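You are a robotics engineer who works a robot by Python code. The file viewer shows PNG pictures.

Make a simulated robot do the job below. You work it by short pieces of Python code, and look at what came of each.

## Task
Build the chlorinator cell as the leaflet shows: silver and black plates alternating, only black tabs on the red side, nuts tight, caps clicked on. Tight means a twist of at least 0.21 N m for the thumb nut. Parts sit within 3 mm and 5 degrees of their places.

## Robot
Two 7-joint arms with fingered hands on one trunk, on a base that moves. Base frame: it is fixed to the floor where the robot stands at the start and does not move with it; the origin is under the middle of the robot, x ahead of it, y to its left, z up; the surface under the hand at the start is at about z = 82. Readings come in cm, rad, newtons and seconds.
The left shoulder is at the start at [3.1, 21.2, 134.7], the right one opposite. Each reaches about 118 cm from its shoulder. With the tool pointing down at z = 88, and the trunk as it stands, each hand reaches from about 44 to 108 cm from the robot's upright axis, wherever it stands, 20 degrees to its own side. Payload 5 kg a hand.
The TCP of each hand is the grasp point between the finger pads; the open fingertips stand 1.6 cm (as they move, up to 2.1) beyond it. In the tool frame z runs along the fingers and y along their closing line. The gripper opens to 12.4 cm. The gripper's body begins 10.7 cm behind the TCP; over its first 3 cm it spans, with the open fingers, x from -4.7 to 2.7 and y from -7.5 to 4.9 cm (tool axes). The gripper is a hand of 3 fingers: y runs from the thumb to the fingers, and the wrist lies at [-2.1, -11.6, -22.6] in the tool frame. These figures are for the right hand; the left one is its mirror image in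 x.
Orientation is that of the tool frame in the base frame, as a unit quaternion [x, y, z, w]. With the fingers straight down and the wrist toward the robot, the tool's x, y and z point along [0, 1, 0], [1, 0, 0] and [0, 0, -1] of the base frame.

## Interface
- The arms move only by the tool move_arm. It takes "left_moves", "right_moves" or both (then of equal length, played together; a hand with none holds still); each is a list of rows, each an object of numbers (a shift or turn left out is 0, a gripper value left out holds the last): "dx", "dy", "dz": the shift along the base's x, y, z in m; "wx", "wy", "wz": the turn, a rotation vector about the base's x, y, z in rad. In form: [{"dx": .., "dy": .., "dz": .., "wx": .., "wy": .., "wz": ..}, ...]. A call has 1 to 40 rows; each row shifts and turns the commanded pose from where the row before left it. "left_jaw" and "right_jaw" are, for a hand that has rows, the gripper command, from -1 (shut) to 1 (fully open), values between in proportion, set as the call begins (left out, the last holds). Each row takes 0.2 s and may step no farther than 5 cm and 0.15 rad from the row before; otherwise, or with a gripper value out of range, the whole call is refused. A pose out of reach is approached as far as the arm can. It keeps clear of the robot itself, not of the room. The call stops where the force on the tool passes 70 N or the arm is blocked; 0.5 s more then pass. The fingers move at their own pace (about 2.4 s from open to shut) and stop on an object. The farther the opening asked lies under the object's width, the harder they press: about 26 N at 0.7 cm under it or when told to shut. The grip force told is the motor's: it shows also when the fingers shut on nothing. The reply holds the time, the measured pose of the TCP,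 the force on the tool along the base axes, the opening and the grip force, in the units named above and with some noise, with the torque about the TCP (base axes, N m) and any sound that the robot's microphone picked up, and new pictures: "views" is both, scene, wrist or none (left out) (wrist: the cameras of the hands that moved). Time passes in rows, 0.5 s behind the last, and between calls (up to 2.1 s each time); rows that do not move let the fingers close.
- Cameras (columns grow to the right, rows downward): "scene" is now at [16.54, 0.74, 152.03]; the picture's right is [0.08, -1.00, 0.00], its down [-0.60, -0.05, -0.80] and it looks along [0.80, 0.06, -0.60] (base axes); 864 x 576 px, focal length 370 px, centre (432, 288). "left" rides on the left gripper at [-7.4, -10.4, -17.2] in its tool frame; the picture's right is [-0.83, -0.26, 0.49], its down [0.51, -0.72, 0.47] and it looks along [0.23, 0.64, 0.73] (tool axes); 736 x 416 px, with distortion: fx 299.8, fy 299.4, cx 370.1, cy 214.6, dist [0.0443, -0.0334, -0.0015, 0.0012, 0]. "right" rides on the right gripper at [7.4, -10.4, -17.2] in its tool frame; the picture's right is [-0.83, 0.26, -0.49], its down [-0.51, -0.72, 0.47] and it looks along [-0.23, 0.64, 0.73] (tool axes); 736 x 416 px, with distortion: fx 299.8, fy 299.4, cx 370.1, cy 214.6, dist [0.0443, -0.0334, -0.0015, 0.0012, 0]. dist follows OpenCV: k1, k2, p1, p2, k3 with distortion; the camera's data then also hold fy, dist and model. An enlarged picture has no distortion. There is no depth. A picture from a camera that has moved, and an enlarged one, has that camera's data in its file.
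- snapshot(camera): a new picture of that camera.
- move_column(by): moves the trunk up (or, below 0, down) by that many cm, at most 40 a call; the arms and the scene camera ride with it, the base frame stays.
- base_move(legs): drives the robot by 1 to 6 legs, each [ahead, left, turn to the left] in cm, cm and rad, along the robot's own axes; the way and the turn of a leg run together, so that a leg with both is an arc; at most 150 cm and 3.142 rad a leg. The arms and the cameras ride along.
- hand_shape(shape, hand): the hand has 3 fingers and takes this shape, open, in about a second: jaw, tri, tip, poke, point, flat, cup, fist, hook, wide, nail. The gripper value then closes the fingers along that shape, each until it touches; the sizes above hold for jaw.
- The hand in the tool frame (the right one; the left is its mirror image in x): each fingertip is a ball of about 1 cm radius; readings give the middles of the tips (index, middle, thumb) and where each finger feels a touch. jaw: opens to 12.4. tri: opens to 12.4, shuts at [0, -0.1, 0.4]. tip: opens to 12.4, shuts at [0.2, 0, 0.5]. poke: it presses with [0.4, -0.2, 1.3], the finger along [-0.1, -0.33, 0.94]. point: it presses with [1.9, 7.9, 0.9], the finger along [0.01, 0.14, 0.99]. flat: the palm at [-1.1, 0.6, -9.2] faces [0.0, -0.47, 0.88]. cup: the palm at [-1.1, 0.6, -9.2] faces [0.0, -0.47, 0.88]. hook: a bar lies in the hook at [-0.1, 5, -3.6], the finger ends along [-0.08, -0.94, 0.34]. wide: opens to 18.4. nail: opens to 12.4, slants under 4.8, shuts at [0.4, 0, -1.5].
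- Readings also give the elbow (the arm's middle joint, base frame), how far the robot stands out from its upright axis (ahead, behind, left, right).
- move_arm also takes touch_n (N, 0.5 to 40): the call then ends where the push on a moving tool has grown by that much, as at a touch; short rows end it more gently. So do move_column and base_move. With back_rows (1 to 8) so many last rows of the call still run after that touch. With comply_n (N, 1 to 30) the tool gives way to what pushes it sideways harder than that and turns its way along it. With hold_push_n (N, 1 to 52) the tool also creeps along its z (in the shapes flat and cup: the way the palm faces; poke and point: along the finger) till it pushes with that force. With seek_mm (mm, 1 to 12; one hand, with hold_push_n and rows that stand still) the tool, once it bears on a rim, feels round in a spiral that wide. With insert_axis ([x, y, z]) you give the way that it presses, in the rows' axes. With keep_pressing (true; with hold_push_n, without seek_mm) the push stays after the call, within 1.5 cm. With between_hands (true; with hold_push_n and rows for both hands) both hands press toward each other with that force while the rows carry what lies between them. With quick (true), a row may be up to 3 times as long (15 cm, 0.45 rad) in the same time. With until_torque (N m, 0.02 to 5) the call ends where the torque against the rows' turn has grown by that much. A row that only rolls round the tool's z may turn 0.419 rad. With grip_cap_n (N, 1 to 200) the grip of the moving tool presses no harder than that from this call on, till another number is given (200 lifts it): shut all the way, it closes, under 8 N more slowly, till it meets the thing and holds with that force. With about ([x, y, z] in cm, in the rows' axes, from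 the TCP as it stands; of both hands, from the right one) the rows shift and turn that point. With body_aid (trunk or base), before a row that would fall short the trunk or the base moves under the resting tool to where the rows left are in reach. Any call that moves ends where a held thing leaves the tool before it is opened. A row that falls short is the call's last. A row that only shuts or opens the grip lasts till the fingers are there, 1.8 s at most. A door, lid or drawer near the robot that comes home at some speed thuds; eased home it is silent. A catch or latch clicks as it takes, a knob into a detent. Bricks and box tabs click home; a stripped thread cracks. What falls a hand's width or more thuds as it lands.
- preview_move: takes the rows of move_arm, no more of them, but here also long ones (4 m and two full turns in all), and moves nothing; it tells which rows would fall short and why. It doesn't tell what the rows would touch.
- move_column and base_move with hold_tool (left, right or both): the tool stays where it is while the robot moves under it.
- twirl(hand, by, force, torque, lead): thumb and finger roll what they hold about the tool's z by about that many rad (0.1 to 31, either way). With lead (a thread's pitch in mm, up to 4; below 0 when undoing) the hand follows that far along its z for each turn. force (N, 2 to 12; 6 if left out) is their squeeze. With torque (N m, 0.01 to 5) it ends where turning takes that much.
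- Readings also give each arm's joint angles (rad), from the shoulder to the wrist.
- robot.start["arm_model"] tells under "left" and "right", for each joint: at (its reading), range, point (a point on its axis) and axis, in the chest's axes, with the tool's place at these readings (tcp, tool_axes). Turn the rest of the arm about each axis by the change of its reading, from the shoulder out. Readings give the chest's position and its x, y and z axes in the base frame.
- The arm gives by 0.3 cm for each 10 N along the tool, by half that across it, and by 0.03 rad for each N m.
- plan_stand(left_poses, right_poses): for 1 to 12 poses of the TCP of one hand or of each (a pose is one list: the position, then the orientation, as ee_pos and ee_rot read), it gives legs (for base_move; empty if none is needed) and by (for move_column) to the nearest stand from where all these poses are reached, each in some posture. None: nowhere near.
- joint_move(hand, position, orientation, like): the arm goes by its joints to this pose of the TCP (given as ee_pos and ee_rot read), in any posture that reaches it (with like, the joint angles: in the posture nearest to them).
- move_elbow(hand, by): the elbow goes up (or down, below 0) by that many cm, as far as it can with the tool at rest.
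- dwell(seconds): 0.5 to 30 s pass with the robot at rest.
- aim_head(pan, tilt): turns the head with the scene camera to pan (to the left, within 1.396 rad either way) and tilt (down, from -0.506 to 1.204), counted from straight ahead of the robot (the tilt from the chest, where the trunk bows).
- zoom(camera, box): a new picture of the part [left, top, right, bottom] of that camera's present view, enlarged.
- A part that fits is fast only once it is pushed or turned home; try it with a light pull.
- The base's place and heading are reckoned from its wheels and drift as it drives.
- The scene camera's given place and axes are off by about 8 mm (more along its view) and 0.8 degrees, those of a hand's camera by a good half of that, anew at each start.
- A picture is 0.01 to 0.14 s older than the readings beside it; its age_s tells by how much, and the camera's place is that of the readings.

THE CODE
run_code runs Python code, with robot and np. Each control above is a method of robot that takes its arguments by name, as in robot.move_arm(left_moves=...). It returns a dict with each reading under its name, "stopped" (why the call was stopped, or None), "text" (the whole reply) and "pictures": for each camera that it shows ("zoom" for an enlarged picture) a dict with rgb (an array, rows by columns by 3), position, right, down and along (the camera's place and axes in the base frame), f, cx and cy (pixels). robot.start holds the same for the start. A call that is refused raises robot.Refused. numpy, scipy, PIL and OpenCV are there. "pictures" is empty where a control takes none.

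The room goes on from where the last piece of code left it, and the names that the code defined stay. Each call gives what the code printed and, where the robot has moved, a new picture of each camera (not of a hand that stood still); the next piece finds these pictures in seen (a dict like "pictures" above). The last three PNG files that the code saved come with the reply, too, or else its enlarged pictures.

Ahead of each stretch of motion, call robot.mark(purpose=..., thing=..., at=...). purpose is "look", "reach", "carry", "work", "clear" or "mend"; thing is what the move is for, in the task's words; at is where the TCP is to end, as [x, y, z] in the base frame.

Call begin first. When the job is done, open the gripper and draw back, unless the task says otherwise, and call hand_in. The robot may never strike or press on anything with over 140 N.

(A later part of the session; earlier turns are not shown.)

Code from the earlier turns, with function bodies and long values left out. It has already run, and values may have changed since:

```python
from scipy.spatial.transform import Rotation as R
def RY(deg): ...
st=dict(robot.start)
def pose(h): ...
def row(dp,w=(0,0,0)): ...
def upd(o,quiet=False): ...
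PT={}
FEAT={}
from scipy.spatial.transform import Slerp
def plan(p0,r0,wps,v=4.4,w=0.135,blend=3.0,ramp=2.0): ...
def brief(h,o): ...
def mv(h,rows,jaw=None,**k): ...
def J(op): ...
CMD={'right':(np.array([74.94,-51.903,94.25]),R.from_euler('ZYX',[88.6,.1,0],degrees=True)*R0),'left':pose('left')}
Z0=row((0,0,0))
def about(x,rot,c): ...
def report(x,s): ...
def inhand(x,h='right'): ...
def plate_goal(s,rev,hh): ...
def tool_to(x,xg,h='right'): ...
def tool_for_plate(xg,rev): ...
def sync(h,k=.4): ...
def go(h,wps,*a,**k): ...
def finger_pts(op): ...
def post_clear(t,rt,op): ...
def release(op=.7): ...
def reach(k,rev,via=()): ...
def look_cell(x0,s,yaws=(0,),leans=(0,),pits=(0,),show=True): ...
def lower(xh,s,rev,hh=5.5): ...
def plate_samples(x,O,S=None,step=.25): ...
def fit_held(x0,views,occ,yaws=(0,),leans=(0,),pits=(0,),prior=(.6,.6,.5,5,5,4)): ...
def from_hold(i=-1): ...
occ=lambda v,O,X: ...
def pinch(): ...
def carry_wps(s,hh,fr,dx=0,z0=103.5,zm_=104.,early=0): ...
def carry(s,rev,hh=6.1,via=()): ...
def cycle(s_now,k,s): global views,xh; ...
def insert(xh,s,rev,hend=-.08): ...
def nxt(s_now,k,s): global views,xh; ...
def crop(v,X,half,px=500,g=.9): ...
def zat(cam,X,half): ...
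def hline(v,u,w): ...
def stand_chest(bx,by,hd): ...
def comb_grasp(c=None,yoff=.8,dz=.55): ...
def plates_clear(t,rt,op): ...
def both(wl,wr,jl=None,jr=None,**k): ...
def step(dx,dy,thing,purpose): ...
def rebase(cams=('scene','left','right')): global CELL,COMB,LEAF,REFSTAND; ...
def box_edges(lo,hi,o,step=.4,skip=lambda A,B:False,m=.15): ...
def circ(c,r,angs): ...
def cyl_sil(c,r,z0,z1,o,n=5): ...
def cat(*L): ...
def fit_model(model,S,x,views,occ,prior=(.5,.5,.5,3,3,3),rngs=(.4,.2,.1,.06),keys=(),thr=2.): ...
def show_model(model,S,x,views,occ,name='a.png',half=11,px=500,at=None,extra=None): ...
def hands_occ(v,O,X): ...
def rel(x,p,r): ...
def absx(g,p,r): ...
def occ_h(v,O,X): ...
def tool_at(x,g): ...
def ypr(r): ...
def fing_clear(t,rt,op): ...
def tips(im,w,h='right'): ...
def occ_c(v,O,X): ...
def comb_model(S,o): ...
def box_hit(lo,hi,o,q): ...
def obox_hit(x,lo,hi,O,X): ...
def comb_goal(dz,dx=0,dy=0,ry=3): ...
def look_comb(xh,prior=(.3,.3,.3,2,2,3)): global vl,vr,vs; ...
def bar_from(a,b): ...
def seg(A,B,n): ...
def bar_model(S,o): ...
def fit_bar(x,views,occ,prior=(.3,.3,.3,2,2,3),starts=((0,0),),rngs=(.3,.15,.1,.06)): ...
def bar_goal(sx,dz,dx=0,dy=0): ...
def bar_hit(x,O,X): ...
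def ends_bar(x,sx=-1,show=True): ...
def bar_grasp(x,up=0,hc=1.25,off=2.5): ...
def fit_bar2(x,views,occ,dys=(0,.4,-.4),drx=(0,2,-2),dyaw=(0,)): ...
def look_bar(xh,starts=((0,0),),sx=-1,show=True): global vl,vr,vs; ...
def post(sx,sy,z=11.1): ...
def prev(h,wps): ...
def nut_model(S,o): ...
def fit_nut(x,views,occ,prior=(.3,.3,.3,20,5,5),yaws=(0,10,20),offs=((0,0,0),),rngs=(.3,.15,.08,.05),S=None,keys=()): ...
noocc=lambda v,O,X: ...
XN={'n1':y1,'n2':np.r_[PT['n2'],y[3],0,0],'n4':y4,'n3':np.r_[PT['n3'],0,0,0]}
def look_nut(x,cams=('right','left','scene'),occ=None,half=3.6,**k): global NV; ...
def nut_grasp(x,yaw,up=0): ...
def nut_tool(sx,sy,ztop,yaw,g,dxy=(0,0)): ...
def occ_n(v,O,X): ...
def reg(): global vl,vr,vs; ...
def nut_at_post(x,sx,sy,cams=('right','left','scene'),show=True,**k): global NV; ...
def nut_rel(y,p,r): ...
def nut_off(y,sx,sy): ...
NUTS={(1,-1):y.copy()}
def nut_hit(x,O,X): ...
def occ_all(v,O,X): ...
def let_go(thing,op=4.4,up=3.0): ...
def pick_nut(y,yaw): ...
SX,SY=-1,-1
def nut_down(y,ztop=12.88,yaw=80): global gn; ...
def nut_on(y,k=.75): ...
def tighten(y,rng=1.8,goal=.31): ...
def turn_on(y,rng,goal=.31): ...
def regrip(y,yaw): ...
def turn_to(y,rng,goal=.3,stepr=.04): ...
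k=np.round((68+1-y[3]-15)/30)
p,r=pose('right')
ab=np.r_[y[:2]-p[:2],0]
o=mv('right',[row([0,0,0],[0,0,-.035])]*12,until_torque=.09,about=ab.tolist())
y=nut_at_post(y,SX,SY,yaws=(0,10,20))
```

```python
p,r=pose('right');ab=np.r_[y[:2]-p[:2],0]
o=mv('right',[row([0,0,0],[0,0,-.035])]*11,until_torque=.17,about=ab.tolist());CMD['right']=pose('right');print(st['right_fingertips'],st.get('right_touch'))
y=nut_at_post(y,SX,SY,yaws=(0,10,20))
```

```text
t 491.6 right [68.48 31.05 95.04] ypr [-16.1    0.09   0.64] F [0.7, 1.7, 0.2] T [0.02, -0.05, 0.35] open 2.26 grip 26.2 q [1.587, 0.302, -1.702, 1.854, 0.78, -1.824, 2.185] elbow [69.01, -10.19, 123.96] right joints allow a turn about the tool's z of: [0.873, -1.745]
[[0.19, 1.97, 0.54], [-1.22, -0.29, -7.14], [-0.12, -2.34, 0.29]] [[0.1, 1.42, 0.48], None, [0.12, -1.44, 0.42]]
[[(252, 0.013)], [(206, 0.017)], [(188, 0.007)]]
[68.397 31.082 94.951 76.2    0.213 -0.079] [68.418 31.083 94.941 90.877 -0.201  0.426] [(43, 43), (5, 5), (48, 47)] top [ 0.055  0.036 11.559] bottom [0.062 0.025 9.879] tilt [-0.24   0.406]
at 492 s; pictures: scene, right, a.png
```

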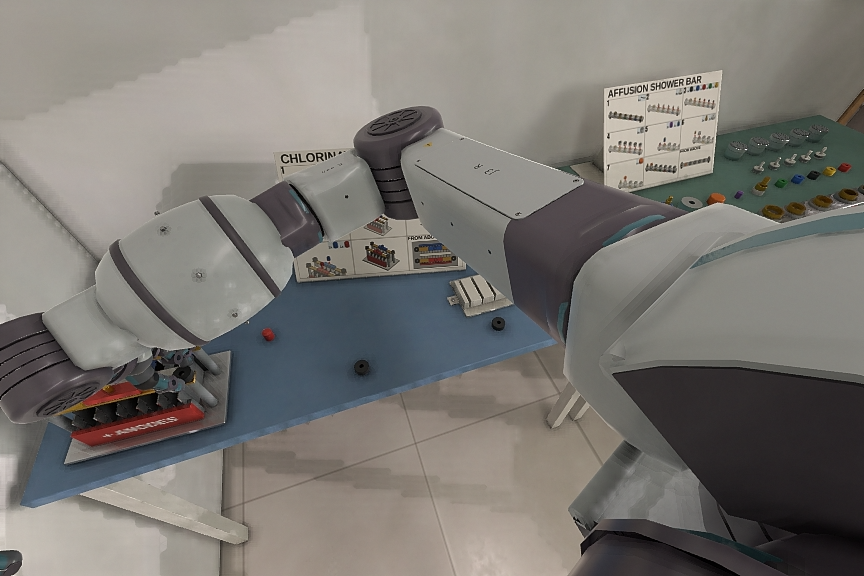

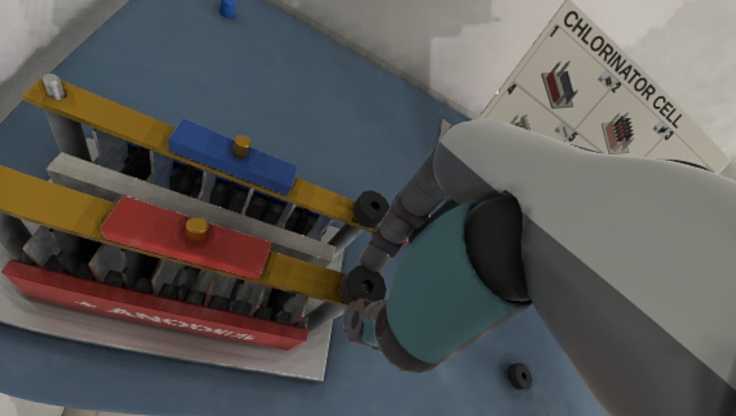

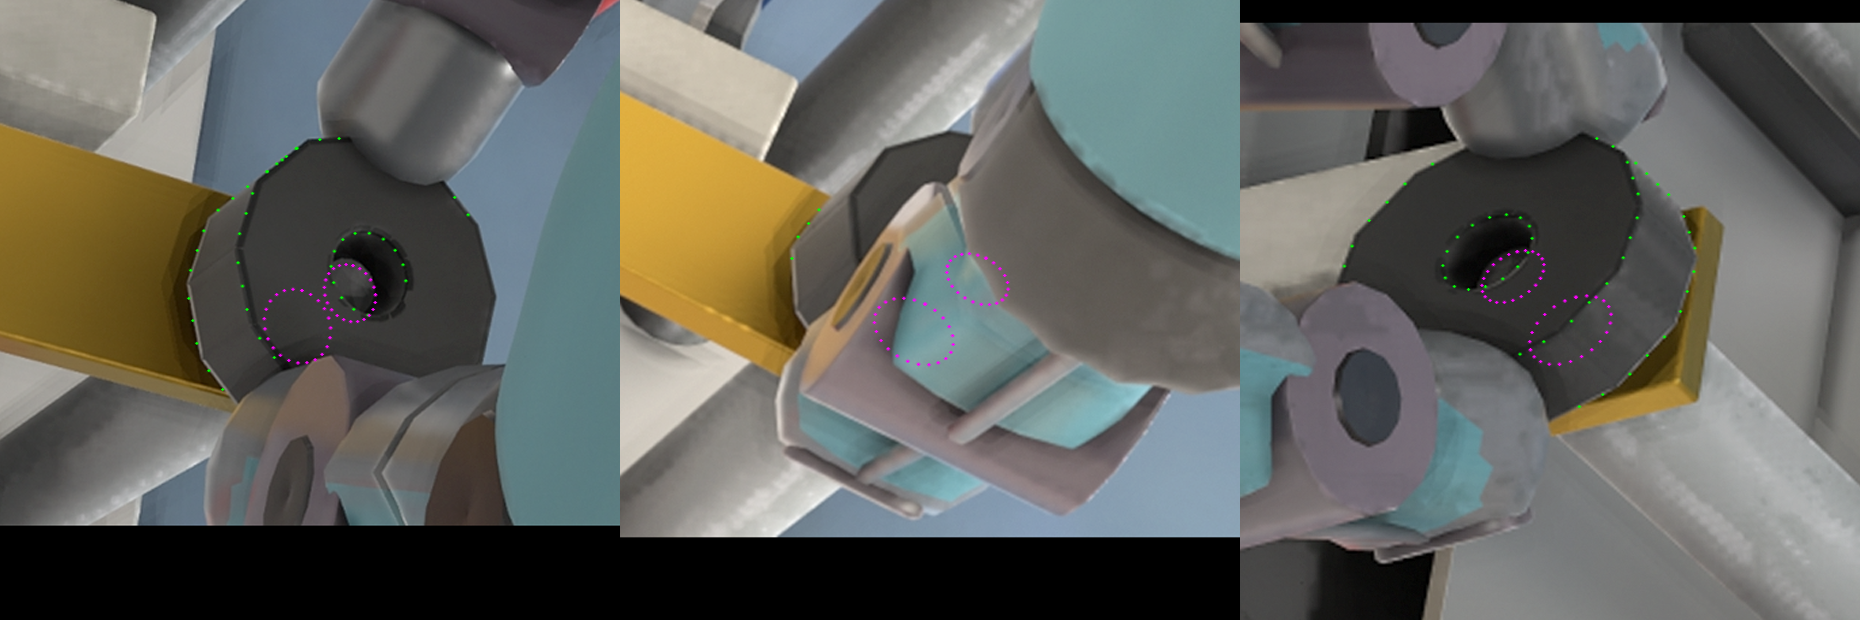

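```python
NUTS[(SX,SY)]=y.copy()
v=zat('scene',PT['n3'],4);XN['n3'],q=fit_nut(XN['n3'],[v],noocc,prior=(.3,.3,.01,20,.1,.1));print(XN['n3'],q)
let_go('thumb nut')
tg,rg=nut_grasp(XN['n3'],55);print(ypr(rg))
p,r=CMD['right'];sl=Slerp([0,1],R.concatenate([r,rg]))
wps=[(p+[-.5,-7,.6],sl(.25),2),(tg+[0,3,10],sl(.95),4),(tg+[0,0,3],rg)]
_=go('right',wps+[(tg,rg)],dry=True)
robot.mark(purpose='reach',thing='thumb nut',at=tg.tolist())
o=go('right',wps,v=3.8)
y=look_nut(XN['n3'],cams=('right',),prior=(.3,.3,.01,10,.1,.1),yaws=(0,));print(st['right_fingertips'])
```

```text
[65.78   2.898 83.943 17.892 -0.004 -0.004] [(75, 74)]
t 494.1 right [68.48 30.87 97.99] ypr [-16.83   0.     0.57] F [0.4, -0.1, 0.2] T [0.03, -0.01, 0.04] open 4.51 grip 0.1 q [1.669, 0.3, -1.724, 1.874, 0.864, -1.824, 2.218] elbow [69.78, -9.63, 127.51] right joints allow a turn about the tool's z of: [0.873, -1.745]
[61.89  0.    0.  ]
14 every row is in reach
right fingertips at the last pose, as now bent (base frame): [[67.4, 5.6, 83.5], [66.7, 1.8, 89.7], [64.2, -0.2, 83.7]]
t 497.4 right [65.81  2.75 87.03] ypr [60.82 -0.09 -0.33] F [0.6, 0.1, 0.1] T [-0.03, -0.03, 0.01] open 4.51 grip 0.0 q [1.759, 1.112, -2.176, 2.217, 0.536, -0.581, 0.927] elbow [59.28, -46.82, 131.68] right joints allow a turn about the tool's z of: [2.269, -0.349]
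   err [-0.06  -0.168  0.06 ] [-0.083 -0.333 -1.076]
[65.78   2.898 83.943 17.892 -0.004 -0.004] [65.756  2.857 83.944 17.538 -0.005 -0.014] [(58, 55)]
[[0.01, 3.2, 0.58], [-1.34, -0.33, -5.69], [0.02, -3.42, 0.22]]
at 497 s; pictures: scene, right, a.png
```

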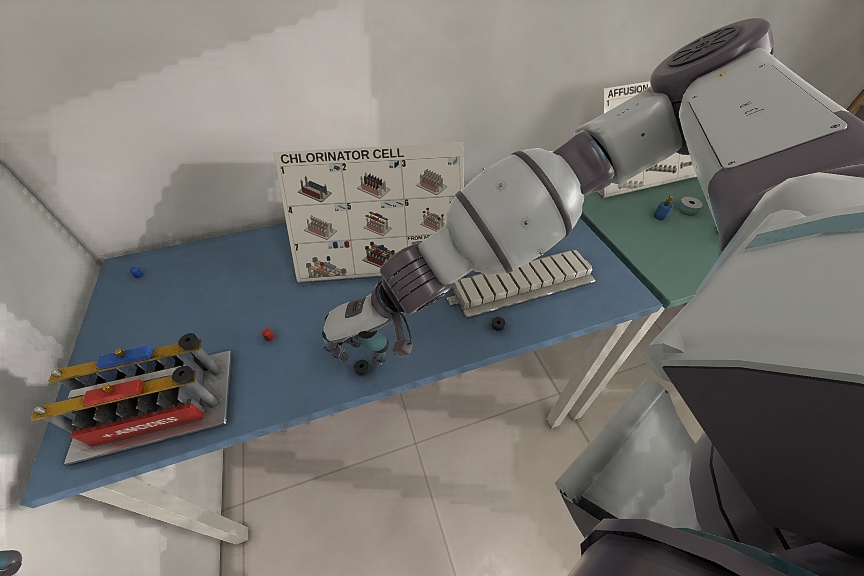

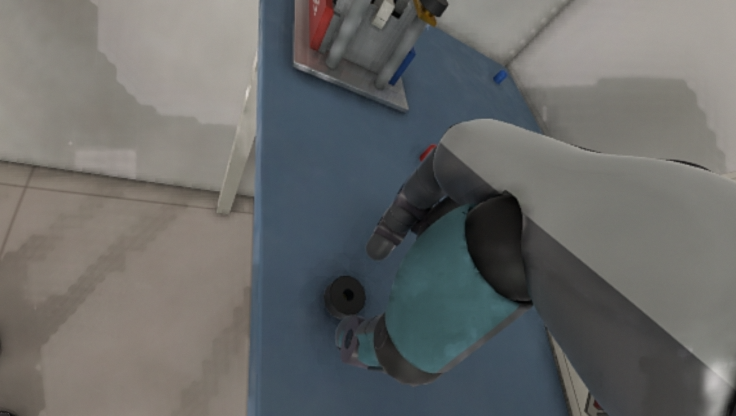

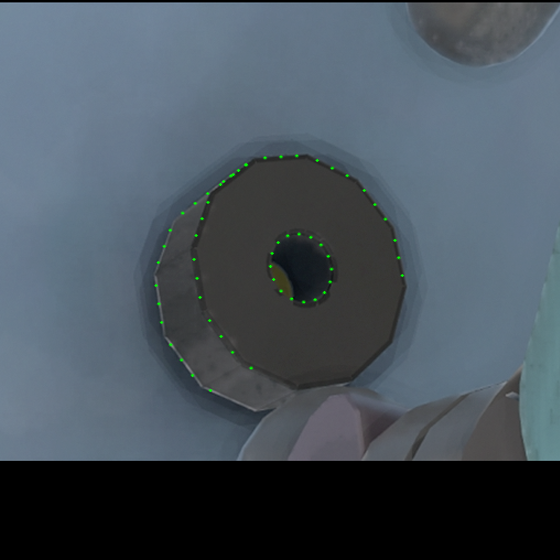

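```python
y[:2]=(y[:2]+XN['n3'][:2])/2
y=pick_nut(y,62)
FEAT.pop('n3',None)
p0,r0=pose('right');y[2]=83.95;y[4:]=0;gn=rel(y,p0,r0);print(gn[0])
SX,SY=1,1
for YW in(85,100):
    th,rh=nut_tool(SX,SY,13.8,YW,gn);p,r=CMD['right']
    wps=[(p+[0,0,5],r,3),(np.array([69.5,18,99.5]),RY(68),5),(th+[-.5,-3,2.6],rh,2.5),(th,rh)]
    rows=plan(p,r,wps+[(th-[0,0,2.2],rh)]);o=robot.preview_move(right_moves=rows);print(o['text'])
print(robot.start['arm_model']['right'])
```

```text
t 498.4 right [65.99  2.76 83.85] ypr [60.82  0.02 -0.36] F [0.4, -1.1, 0.1] T [0.02, -0.02, -0.01] open 4.51 grip 0.0 q [1.681, 1.091, -2.15, 2.173, 0.471, -0.564, 0.96] elbow [59.67, -45.68, 129.77] right joints allow a turn about the tool's z of: [2.269, -0.349]
   err [ 0.117 -0.18  -0.12 ] [-0.196 -0.305 -0.722]
t 499.3 right [65.85  2.98 84.04] ypr [60.82  0.02 -0.36] F [-0.5, -0.1, 1.0] T [-0.02, 0.01, -0.01] open 2.9 grip 0.1 q [1.679, 1.091, -2.147, 2.178, 0.468, -0.569, 0.963] elbow [59.68, -45.65, 129.8] right joints allow a turn about the tool's z of: [2.269, -0.349]
[[0.23, 2.24, 0.45], [-1.34, -0.33, -5.69], [-0.03, -2.74, 0.34]] [[0.1, 1.42, 0.48], None, [0.12, -1.44, 0.42]]
[65.768  2.877 83.944 17.538 -0.005 -0.014] [65.778  2.784 83.855 19.096  1.553 -0.605] [(47, 45), (45, 45), (61, 54)]
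[-0.032 -0.206  0.09 ]
every row is in reach
right fingertips at the last pose, as now bent (base frame): [[76.7, 54.1, 94.5], [78.0, 51.3, 100.7], [76.5, 49.2, 94.7]]
every row is in reach
right fingertips at the last pose, as now bent (base frame): [[76.1, 54.0, 94.6], [78.0, 51.7, 100.8], [77.1, 49.2, 94.8]]
{'at': [1.18141, 0.81804, -0.86795, 2.08846, -2.41065, 1.58947, -2.18969], 'range': [[-1.15192, 2.96706], [-0.40143, 2.56563], [-2.56563, 2.56563], [0.03491, 2.51327], [-2.86234, 2.86234], [-2.00713, 2.00713], [-3.00197, 3.00197]], 'point': [[2.0, -12.8, 0.0], [2.0, -21.17, 0.0], [11.08, -31.65, -3.72], [34.99, -54.21, -11.03], [43.23, -44.06, -4.59], [53.68, -19.6, 9.36], [57.97, -19.6, 5.93]], 'axis': [[0.0, -1.0, 0.0], [-0.3796, 0.0, -0.9252], [0.6325, -0.7298, -0.2595], [-0.1469, -0.4419, 0.8849], [0.3479, 0.8144, 0.4645], [-0.5088, 0.5801, -0.6361], [0.7809, -0.0002, -0.6247]], 'slides': [False, False, False, False, False, False, False], 'tcp': [70.48, -17.47, -9.62], 'tool_axes': [[0.0001, 1.0, -0.0001], [0.9688, -0.0001, 0.2477], [0.2477, -0.0002, -0.9688]]}
at 499 s; pictures: scene, right, a.png
```

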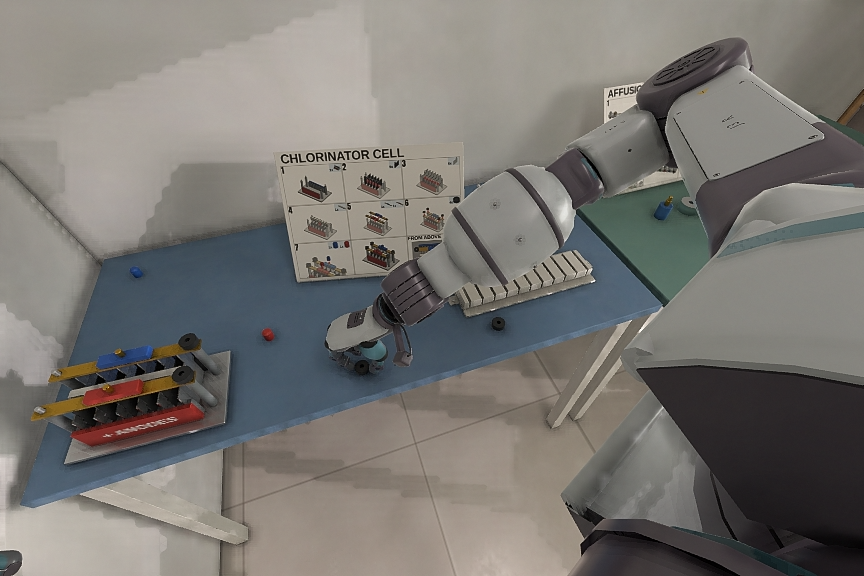

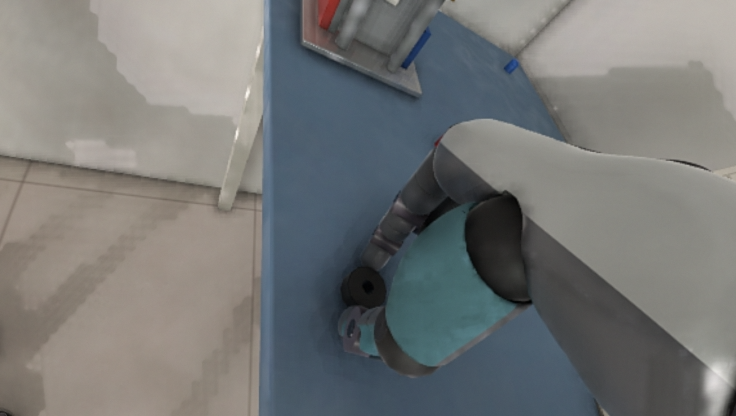

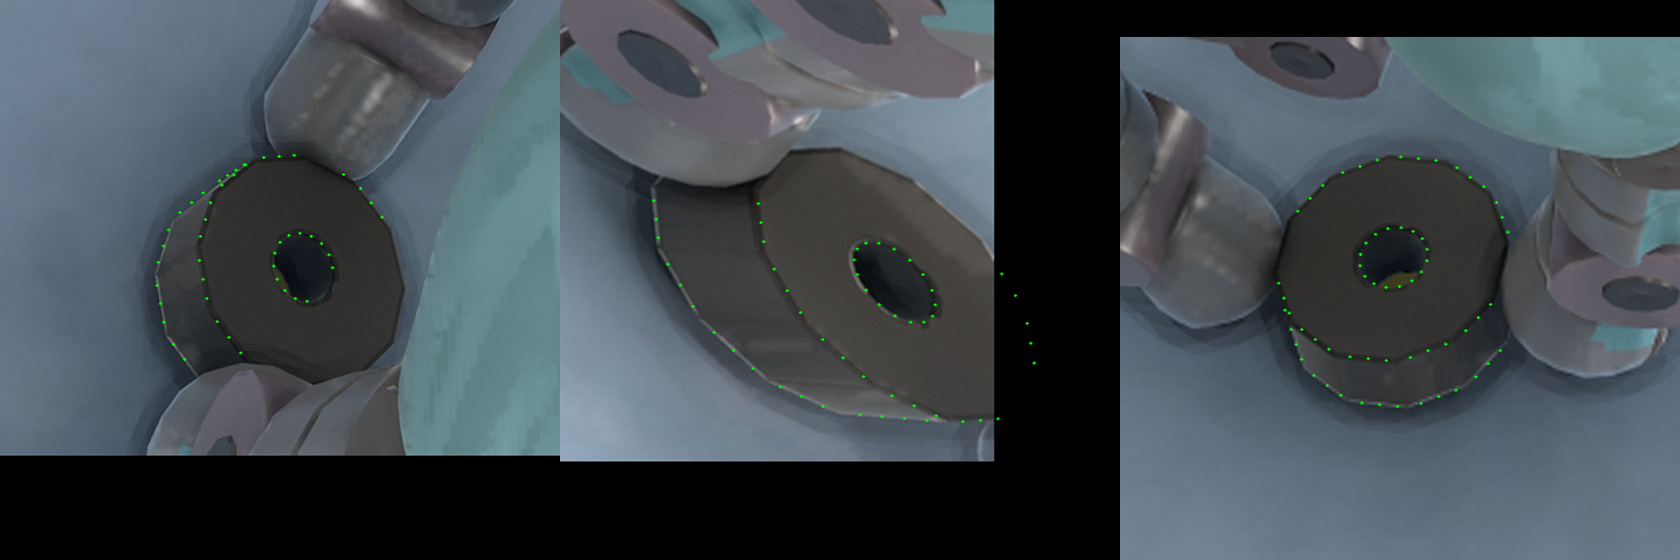

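```python
o=mv('right',[Z0,Z0],-1,grip_cap_n=10);print(st['right_fingertips'])
if st['right_finger_force']>7:
    y=look_nut(y,occ=occ_n,prior=(.3,.3,.1,10,2,2),yaws=(0,10,-10))
    p0,r0=pose('right');y[2]=83.95;y[4:]=0;gn=rel(y,p0,r0);print(gn[0])
    YW=97;th,rh=nut_tool(SX,SY,13.8,YW,gn);p,r=CMD['right']
    wps=[(p+[0,0,5],r,3),(np.array([69.5,18,99.8]),RY(70),5),(th+[-.5,-3,2.8],rh,2.5),(th,rh)]
    robot.mark(purpose='carry',thing='thumb nut',at=(th-[0,0,1.7]).tolist())
    o=go('right',wps,v=3.8,hold=1)
    p,r=pose('right');y=nut_at_post(absx(gn,p,r),SX,SY,yaws=(0,10,-10));print(st['right_fingertips'])
```

```text
t 500.2 right [65.85  2.97 84.04] ypr [60.82  0.02 -0.36] F [0.0, 0.4, 0.5] T [-0.01, -0.03, 0.0] open 2.32 grip 10.0 q [1.679, 1.091, -2.147, 2.178, 0.468, -0.569, 0.963] elbow [59.48, -45.87, 130.0] right joints allow a turn about the tool's z of: [2.269, -0.349]
[[0.21, 1.91, 0.43], [-1.33, -0.4, -6.39], [0.01, -2.51, 0.25]]
[65.778  2.784 83.95  19.096  0.     0.   ] [65.702  2.763 83.901 15.686  0.556  0.717] [(40, 36), (43, 37), (56, 48)]
[ 0.029 -0.253  0.09 ]
t 504.3 right [76.72 51.75 97.16] ypr [96.54 -0.11 -0.01] F [-0.8, 0.3, -1.3] T [0.04, 0.0, 0.0] open 2.32 grip 10.4 q [1.756, 0.098, -1.838, 1.108, 1.946, -0.703, -0.497] elbow [68.05, -0.41, 131.35] right joints allow a turn about the tool's z of: [0.349, -0.873]
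   err [-0.075 -0.159 -0.111] [ 0.114  0.007 -0.462]
[[(267, 0.011)], [(61, 0.006)], [(208, 0.006)]]
[76.72  51.495 97.07  51.407  0.349  0.154] [76.741 51.523 97.31  52.232 -0.523  1.135] [(38, 34), (50, 40), (53, 51)] top [-0.046 -0.135 13.929] bottom [-0.052 -0.171 12.25 ] tilt [0.186 1.235]
[[0.21, 1.91, 0.43], [-1.26, -0.29, -7.07], [0.01, -2.51, 0.25]]
at 504 s; pictures: scene, right, a.png
```

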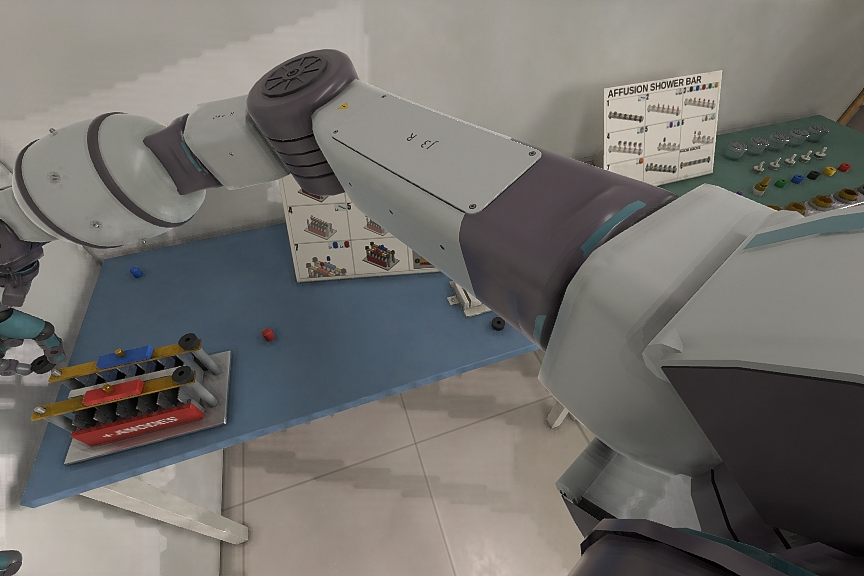

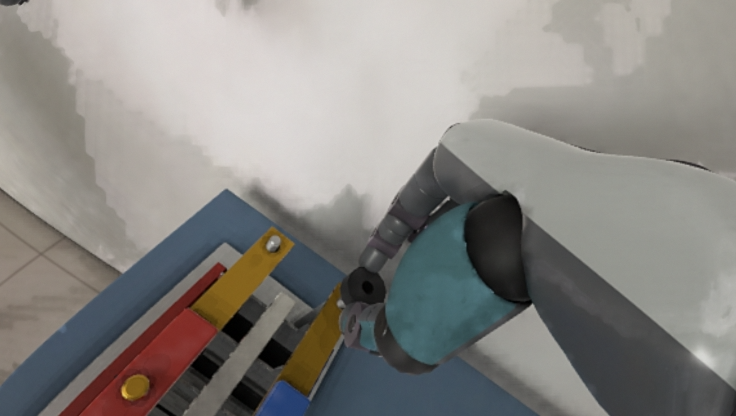

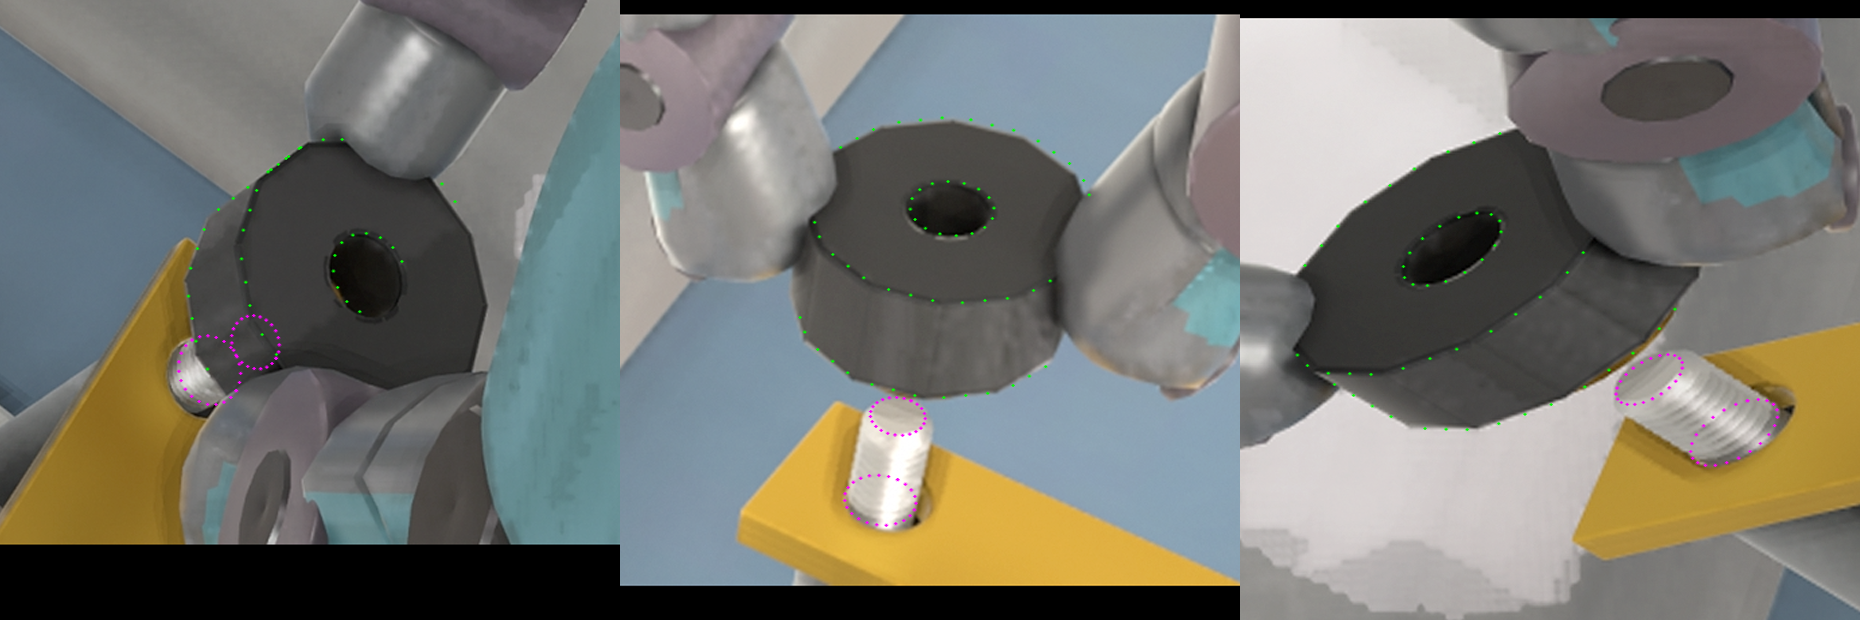

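```python
p,r=CMD['right']
print(robot.preview_move(right_moves=[row([0,0,-2],[0,0,0])]+[row([0,0,0],[0,0,-.05])]*28)['text'])
y=nut_down(y,yaw=YW)
```

```text
every row is in reach
right fingertips at the last pose, as now bent (base frame): [[78.5, 52.6, 94.7], [76.8, 50.6, 102.3], [74.3, 51.3, 94.9]]
t 505.5 right [76.63 51.96 96.11] ypr [96.54 -0.11 -0.01] F [0.2, 0.4, -0.8] T [0.02, 0.0, 0.0] open 2.32 grip 9.9 q [1.738, 0.094, -1.838, 1.101, 1.936, -0.695, -0.503] elbow [67.6, -0.17, 130.42] right joints allow a turn about the tool's z of: [0.349, -0.873]
   err [-0.151  0.054 -0.   ] [ 0.114  0.007 -0.462]
[[(260, 0.011)], [(59, 0.006)], [(206, 0.006)]]
[76.651 51.733 96.26  52.232 -0.523  1.135] [76.697 51.618 96.085 52.353 -1.891  0.66 ] [(33, 33), (56, 46), (51, 51)] top [-0.097 -0.043 12.704] bottom [-0.062 -0.09  11.025] tilt [-1.221  1.586]
at 505 s; pictures: scene, right, a.png
```

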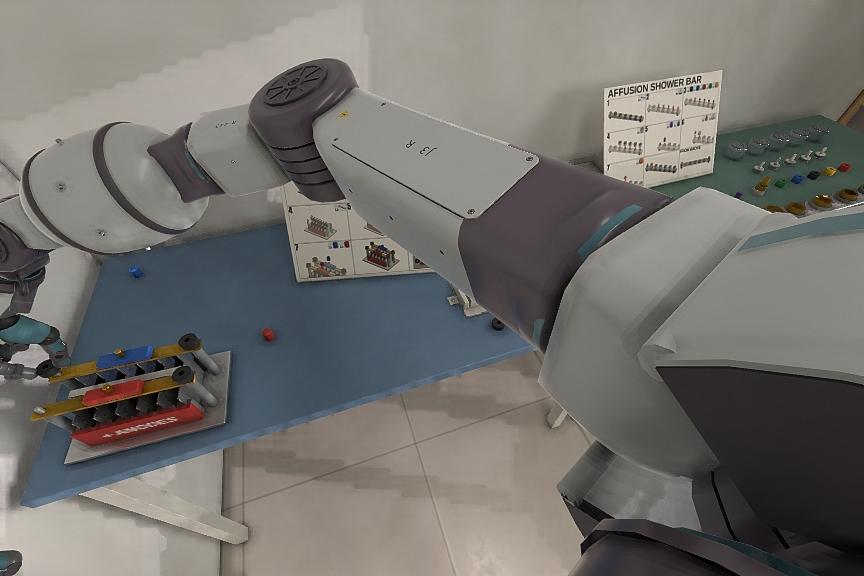

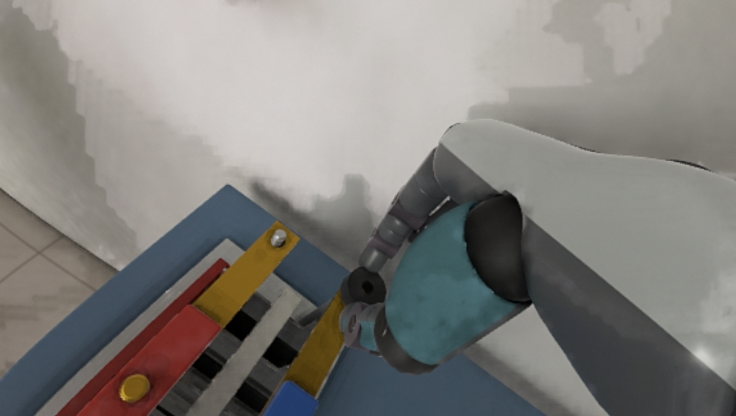

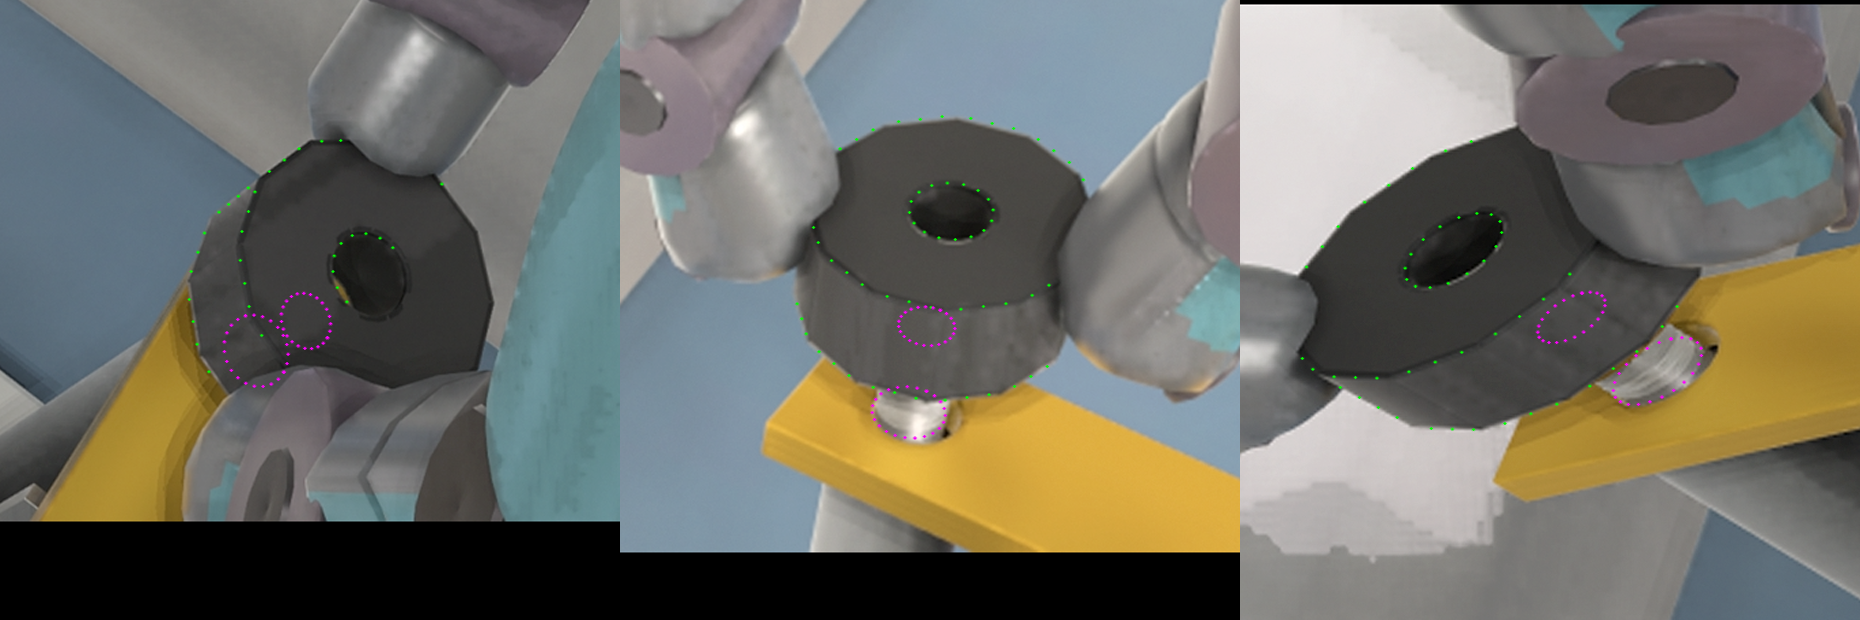

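```python
y=nut_on(y)
```

```text
t 507.4 right [76.75 51.93 95.53] ypr [96.54 -0.11 -0.12] F [-0.3, 0.1, 0.7] T [0.04, 0.0, -0.01] open 2.32 grip 9.7 q [1.728, 0.093, -1.833, 1.093, 1.93, -0.695, -0.508] elbow [67.8, -0.32, 129.92] right joints allow a turn about the tool's z of: [0.349, -0.873] stopped in row 6 (right hand): the force on the tool changed by as much as was asked; the commanded pose now lies on the row's line, as far along as the tool got
[[(259, 0.011)], [(58, 0.01)], [(203, 0.005)]]
[76.771 51.703 95.68  52.231 -0.609  1.06 ] [76.743 51.599 95.574 51.996 -0.612  0.236] [(39, 38), (52, 44), (52, 47)] top [-0.05  -0.06  12.193] bottom [-0.039 -0.075 10.513] tilt [-0.38   0.535]
at 507 s; pictures: scene, right, a.png
```

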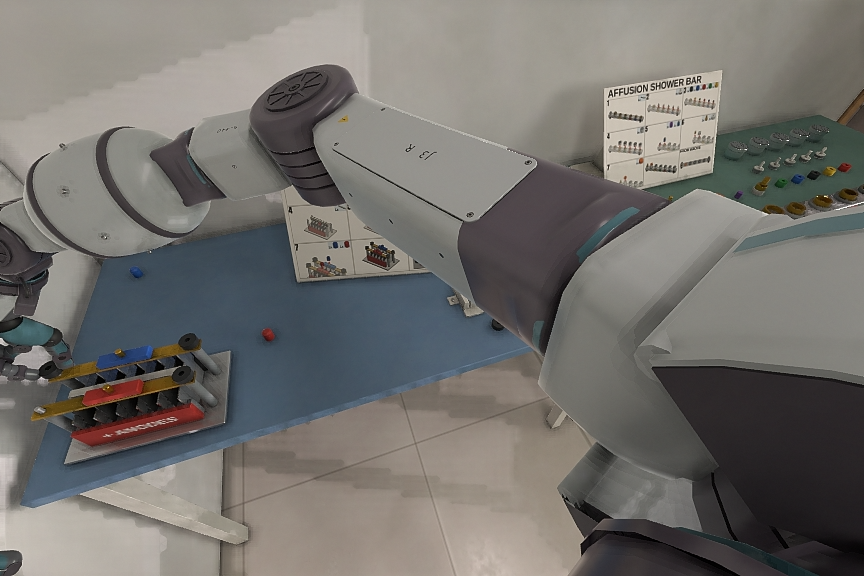

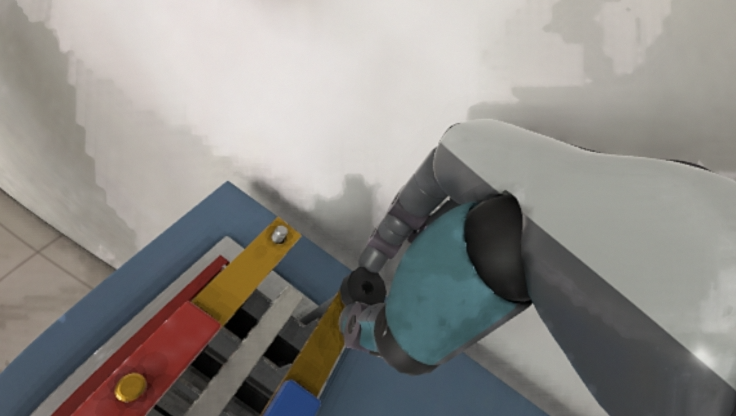

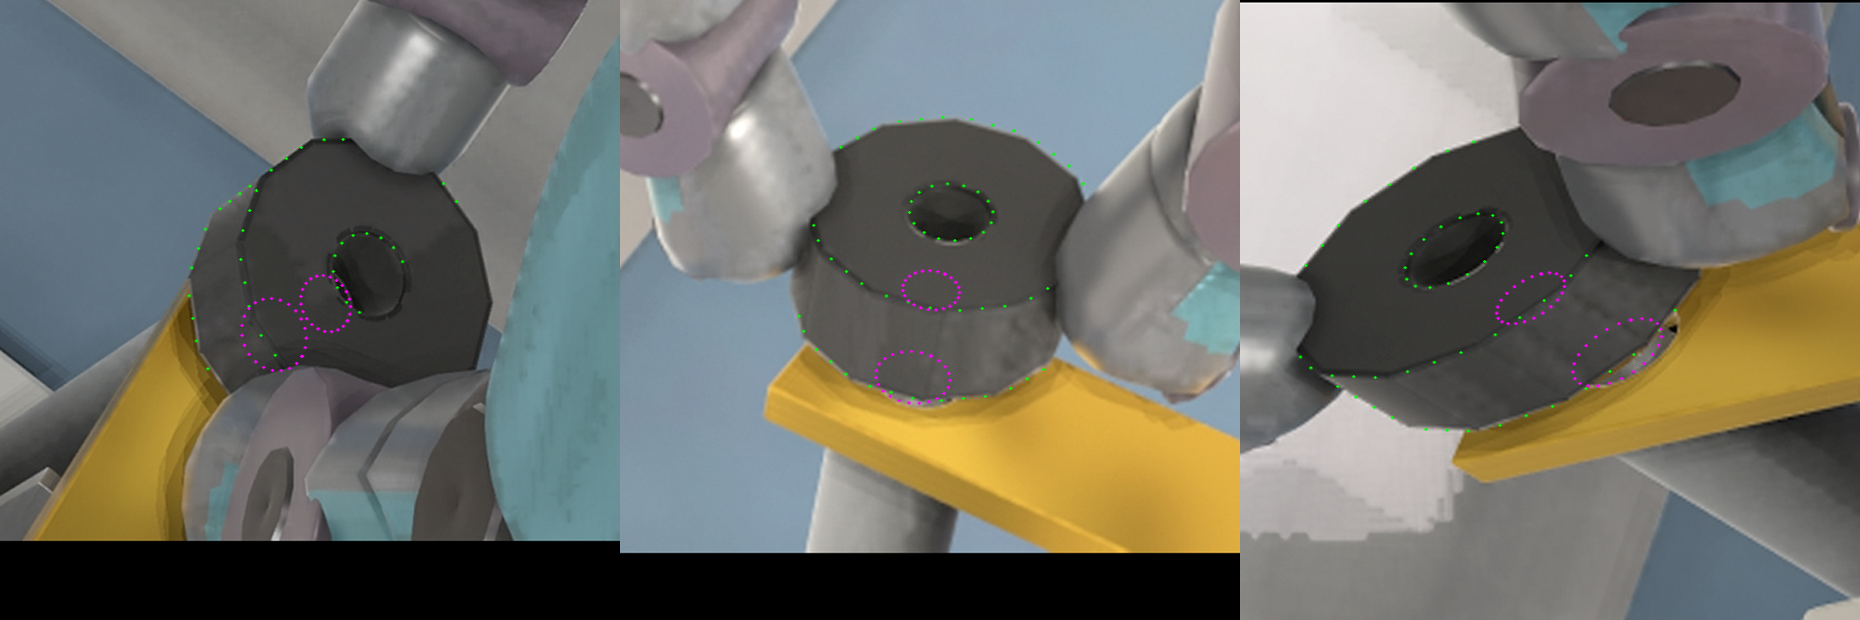

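```python
y0=y.copy()
robot.mark(purpose='work',thing='thumb nut',at=(pose('right')[0]-[0,0,.5]).tolist())
o=upd(robot.twirl(hand='right',by=18.3,lead=1.7),True);brief('right',o);CMD['right']=pose('right')
y=nut_at_post(y-[0,0,.52,0,0,0],SX,SY,yaws=(0,10,20));print(st['right_fingertips'])
```

```text
t 555.0 right [76.82 52.05 95.08] ypr [96.54 -0.11 -0.12] F [0.1, 0.5, 0.3] T [0.01, -0.01, 0.02] open 3.21 grip 0.1 q [1.719, 0.089, -1.831, 1.086, 1.927, -0.693, -0.513] elbow [67.74, 0.06, 129.39] fingers rolled: 18.064 strokes: 24 stopped: it turns too hard, or the strokes slip, at about 0.23 N m
[[(255, 0.012)], [(59, 0.006)], [(202, 0.006)]]
[76.743 51.599 95.054 51.996 -0.612  0.236] [76.75  51.608 95.049 51.477 -0.334 -0.034] [(59, 58), (70, 57), (67, 66)] top [-0.044 -0.049 11.667] bottom [-0.036 -0.054  9.987] tilt [-0.296  0.159]
[[0.74, 2.3, 0.5], [-1.29, -0.34, -6.16], [-0.6, -2.85, 0.3]]
at 555 s; pictures: scene, right, a.png
```

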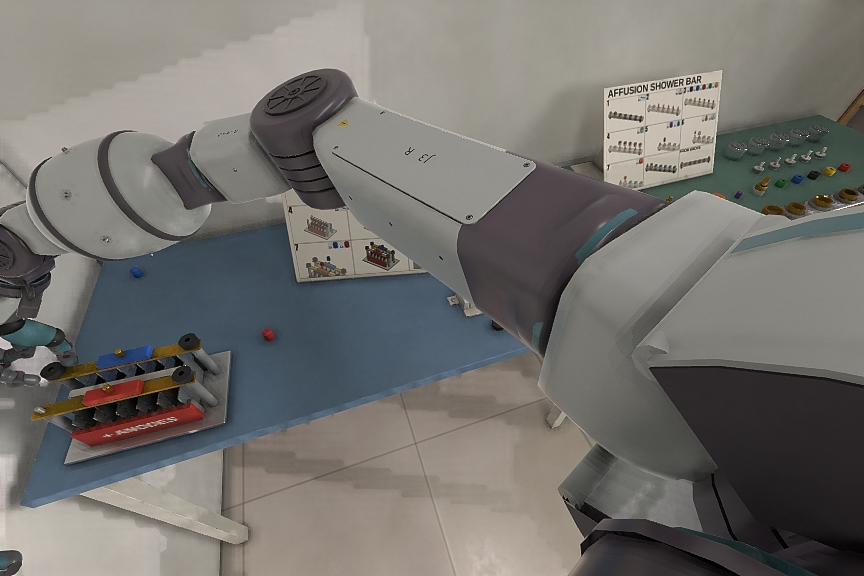

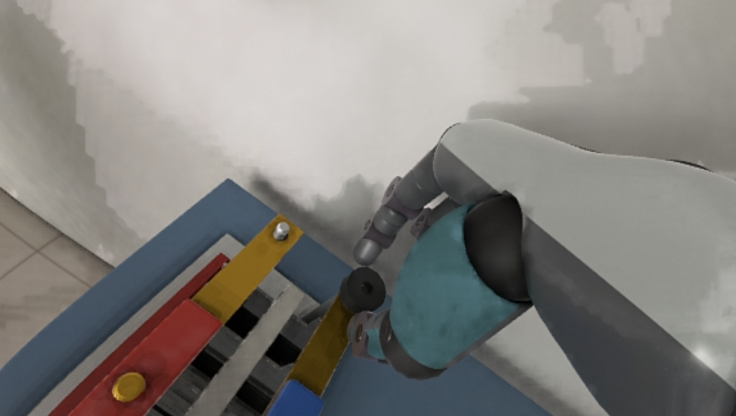

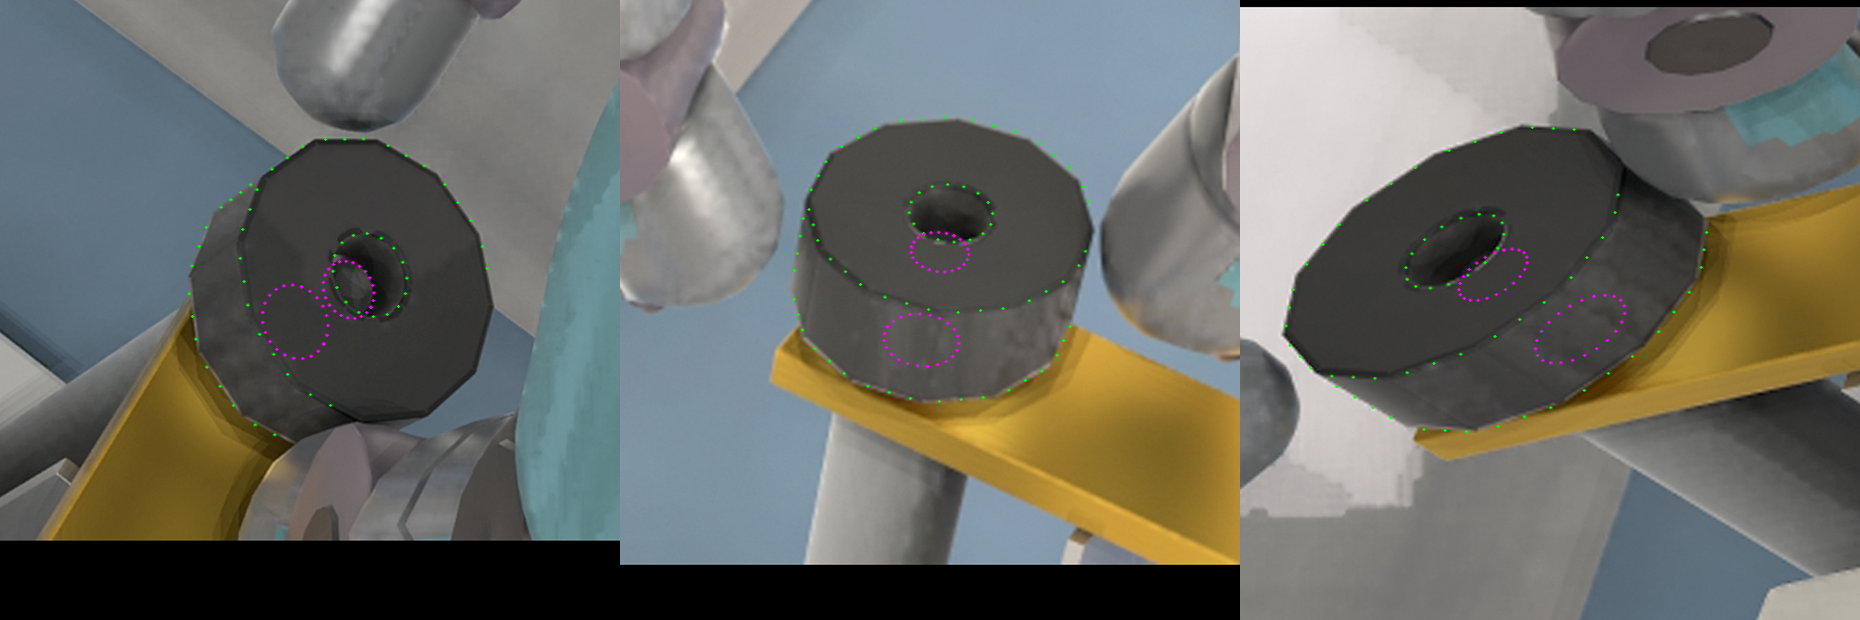

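```python
def finish(y,tq=.36,n=32):
    p,r=pose('right');t=np.r_[y[:2],p[2]]-r.apply([.1,-.12,0]);e=(t-p)*[1,1,0];e=e*(np.abs(e)>.12)*.7
    robot.mark(purpose='work',thing='thumb nut',at=(p+e).tolist())
    o=mv('right',[row(e,[0,0,0]),Z0,Z0],-1,grip_cap_n=200)
    if st['right_finger_force']<20: o=mv('right',[Z0],-1)
    print(st['right_fingertips'],st.get('right_touch'))
    y=nut_at_post(y,SX,SY,yaws=(0,10,20),show=False)
    p,r=pose('right');ab=np.r_[y[:2]-p[:2],0];T0=st['right_torque'][2]
    o=mv('right',[row([0,0,0],[0,0,-.035])]*n,until_torque=float(tq-T0),about=ab.tolist());CMD['right']=pose('right');print(st['right_fingertips'],st.get('right_touch'))
    return nut_at_post(y,SX,SY,yaws=(0,10,20))
y=finish(y)
```

```text
t 556.1 right [76.69 51.82 94.96] ypr [96.54 -0.11 -0.01] F [-2.2, 0.9, -0.5] T [-0.03, -0.03, 0.01] open 2.86 grip 22.1 q [1.721, 0.094, -1.833, 1.094, 1.925, -0.691, -0.508] elbow [67.66, -0.35, 129.92] right joints allow a turn about the tool's z of: [0.349, -0.873]
[[0.25, 1.89, 0.4], [-1.29, -0.54, -6.06], [0.0, -2.4, 0.31]] [[-0.02, 1.22, 0.37], None, [-0.15, -1.65, 0.31]]
[[(257, 0.01)], [(60, 0.007)], [(202, 0.006)]]
[76.75  51.608 95.049 51.477 -0.334 -0.034] [76.758 51.608 95.044 52.004 -0.253  0.163] [(34, 34), (55, 48), (51, 47)] top [-0.036 -0.049 11.662] bottom [-0.032 -0.057  9.982] tilt [-0.121  0.276]
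t 563.7 right [76.69 51.75 95.18] ypr [53.75  0.47 -0.03] F [0.5, 0.1, 1.1] T [-0.05, 0.03, 0.32] open 2.36 grip 25.7 q [1.843, 0.073, -2.005, 1.314, 1.154, -0.7, 0.97] elbow [67.78, 0.77, 134.8] right joints allow a turn about the tool's z of: [1.92, -1.571] stopped in row 24 (right hand): the torque grew by the amount asked; the commanded pose is now the measured one
[[0.28, 2.04, 0.54], [-1.23, -0.3, -7.04], [0.3, -2.27, 0.36]] [[0.14, 1.31, 0.42], None, [0.24, -1.47, 0.43]]
[[(262, 0.012)], [(63, 0.041)], [(205, 0.006)]]
[76.758 51.608 95.044 52.004 -0.253  0.163] [76.446 51.547 95.312 72.335 -0.132  1.759] [(31, 25), (40, 31), (1, 0)] top [-0.342 -0.134 11.931] bottom [-0.35  -0.185 10.252] tilt [0.272 1.743]
at 564 s; pictures: scene, right, a.png
```

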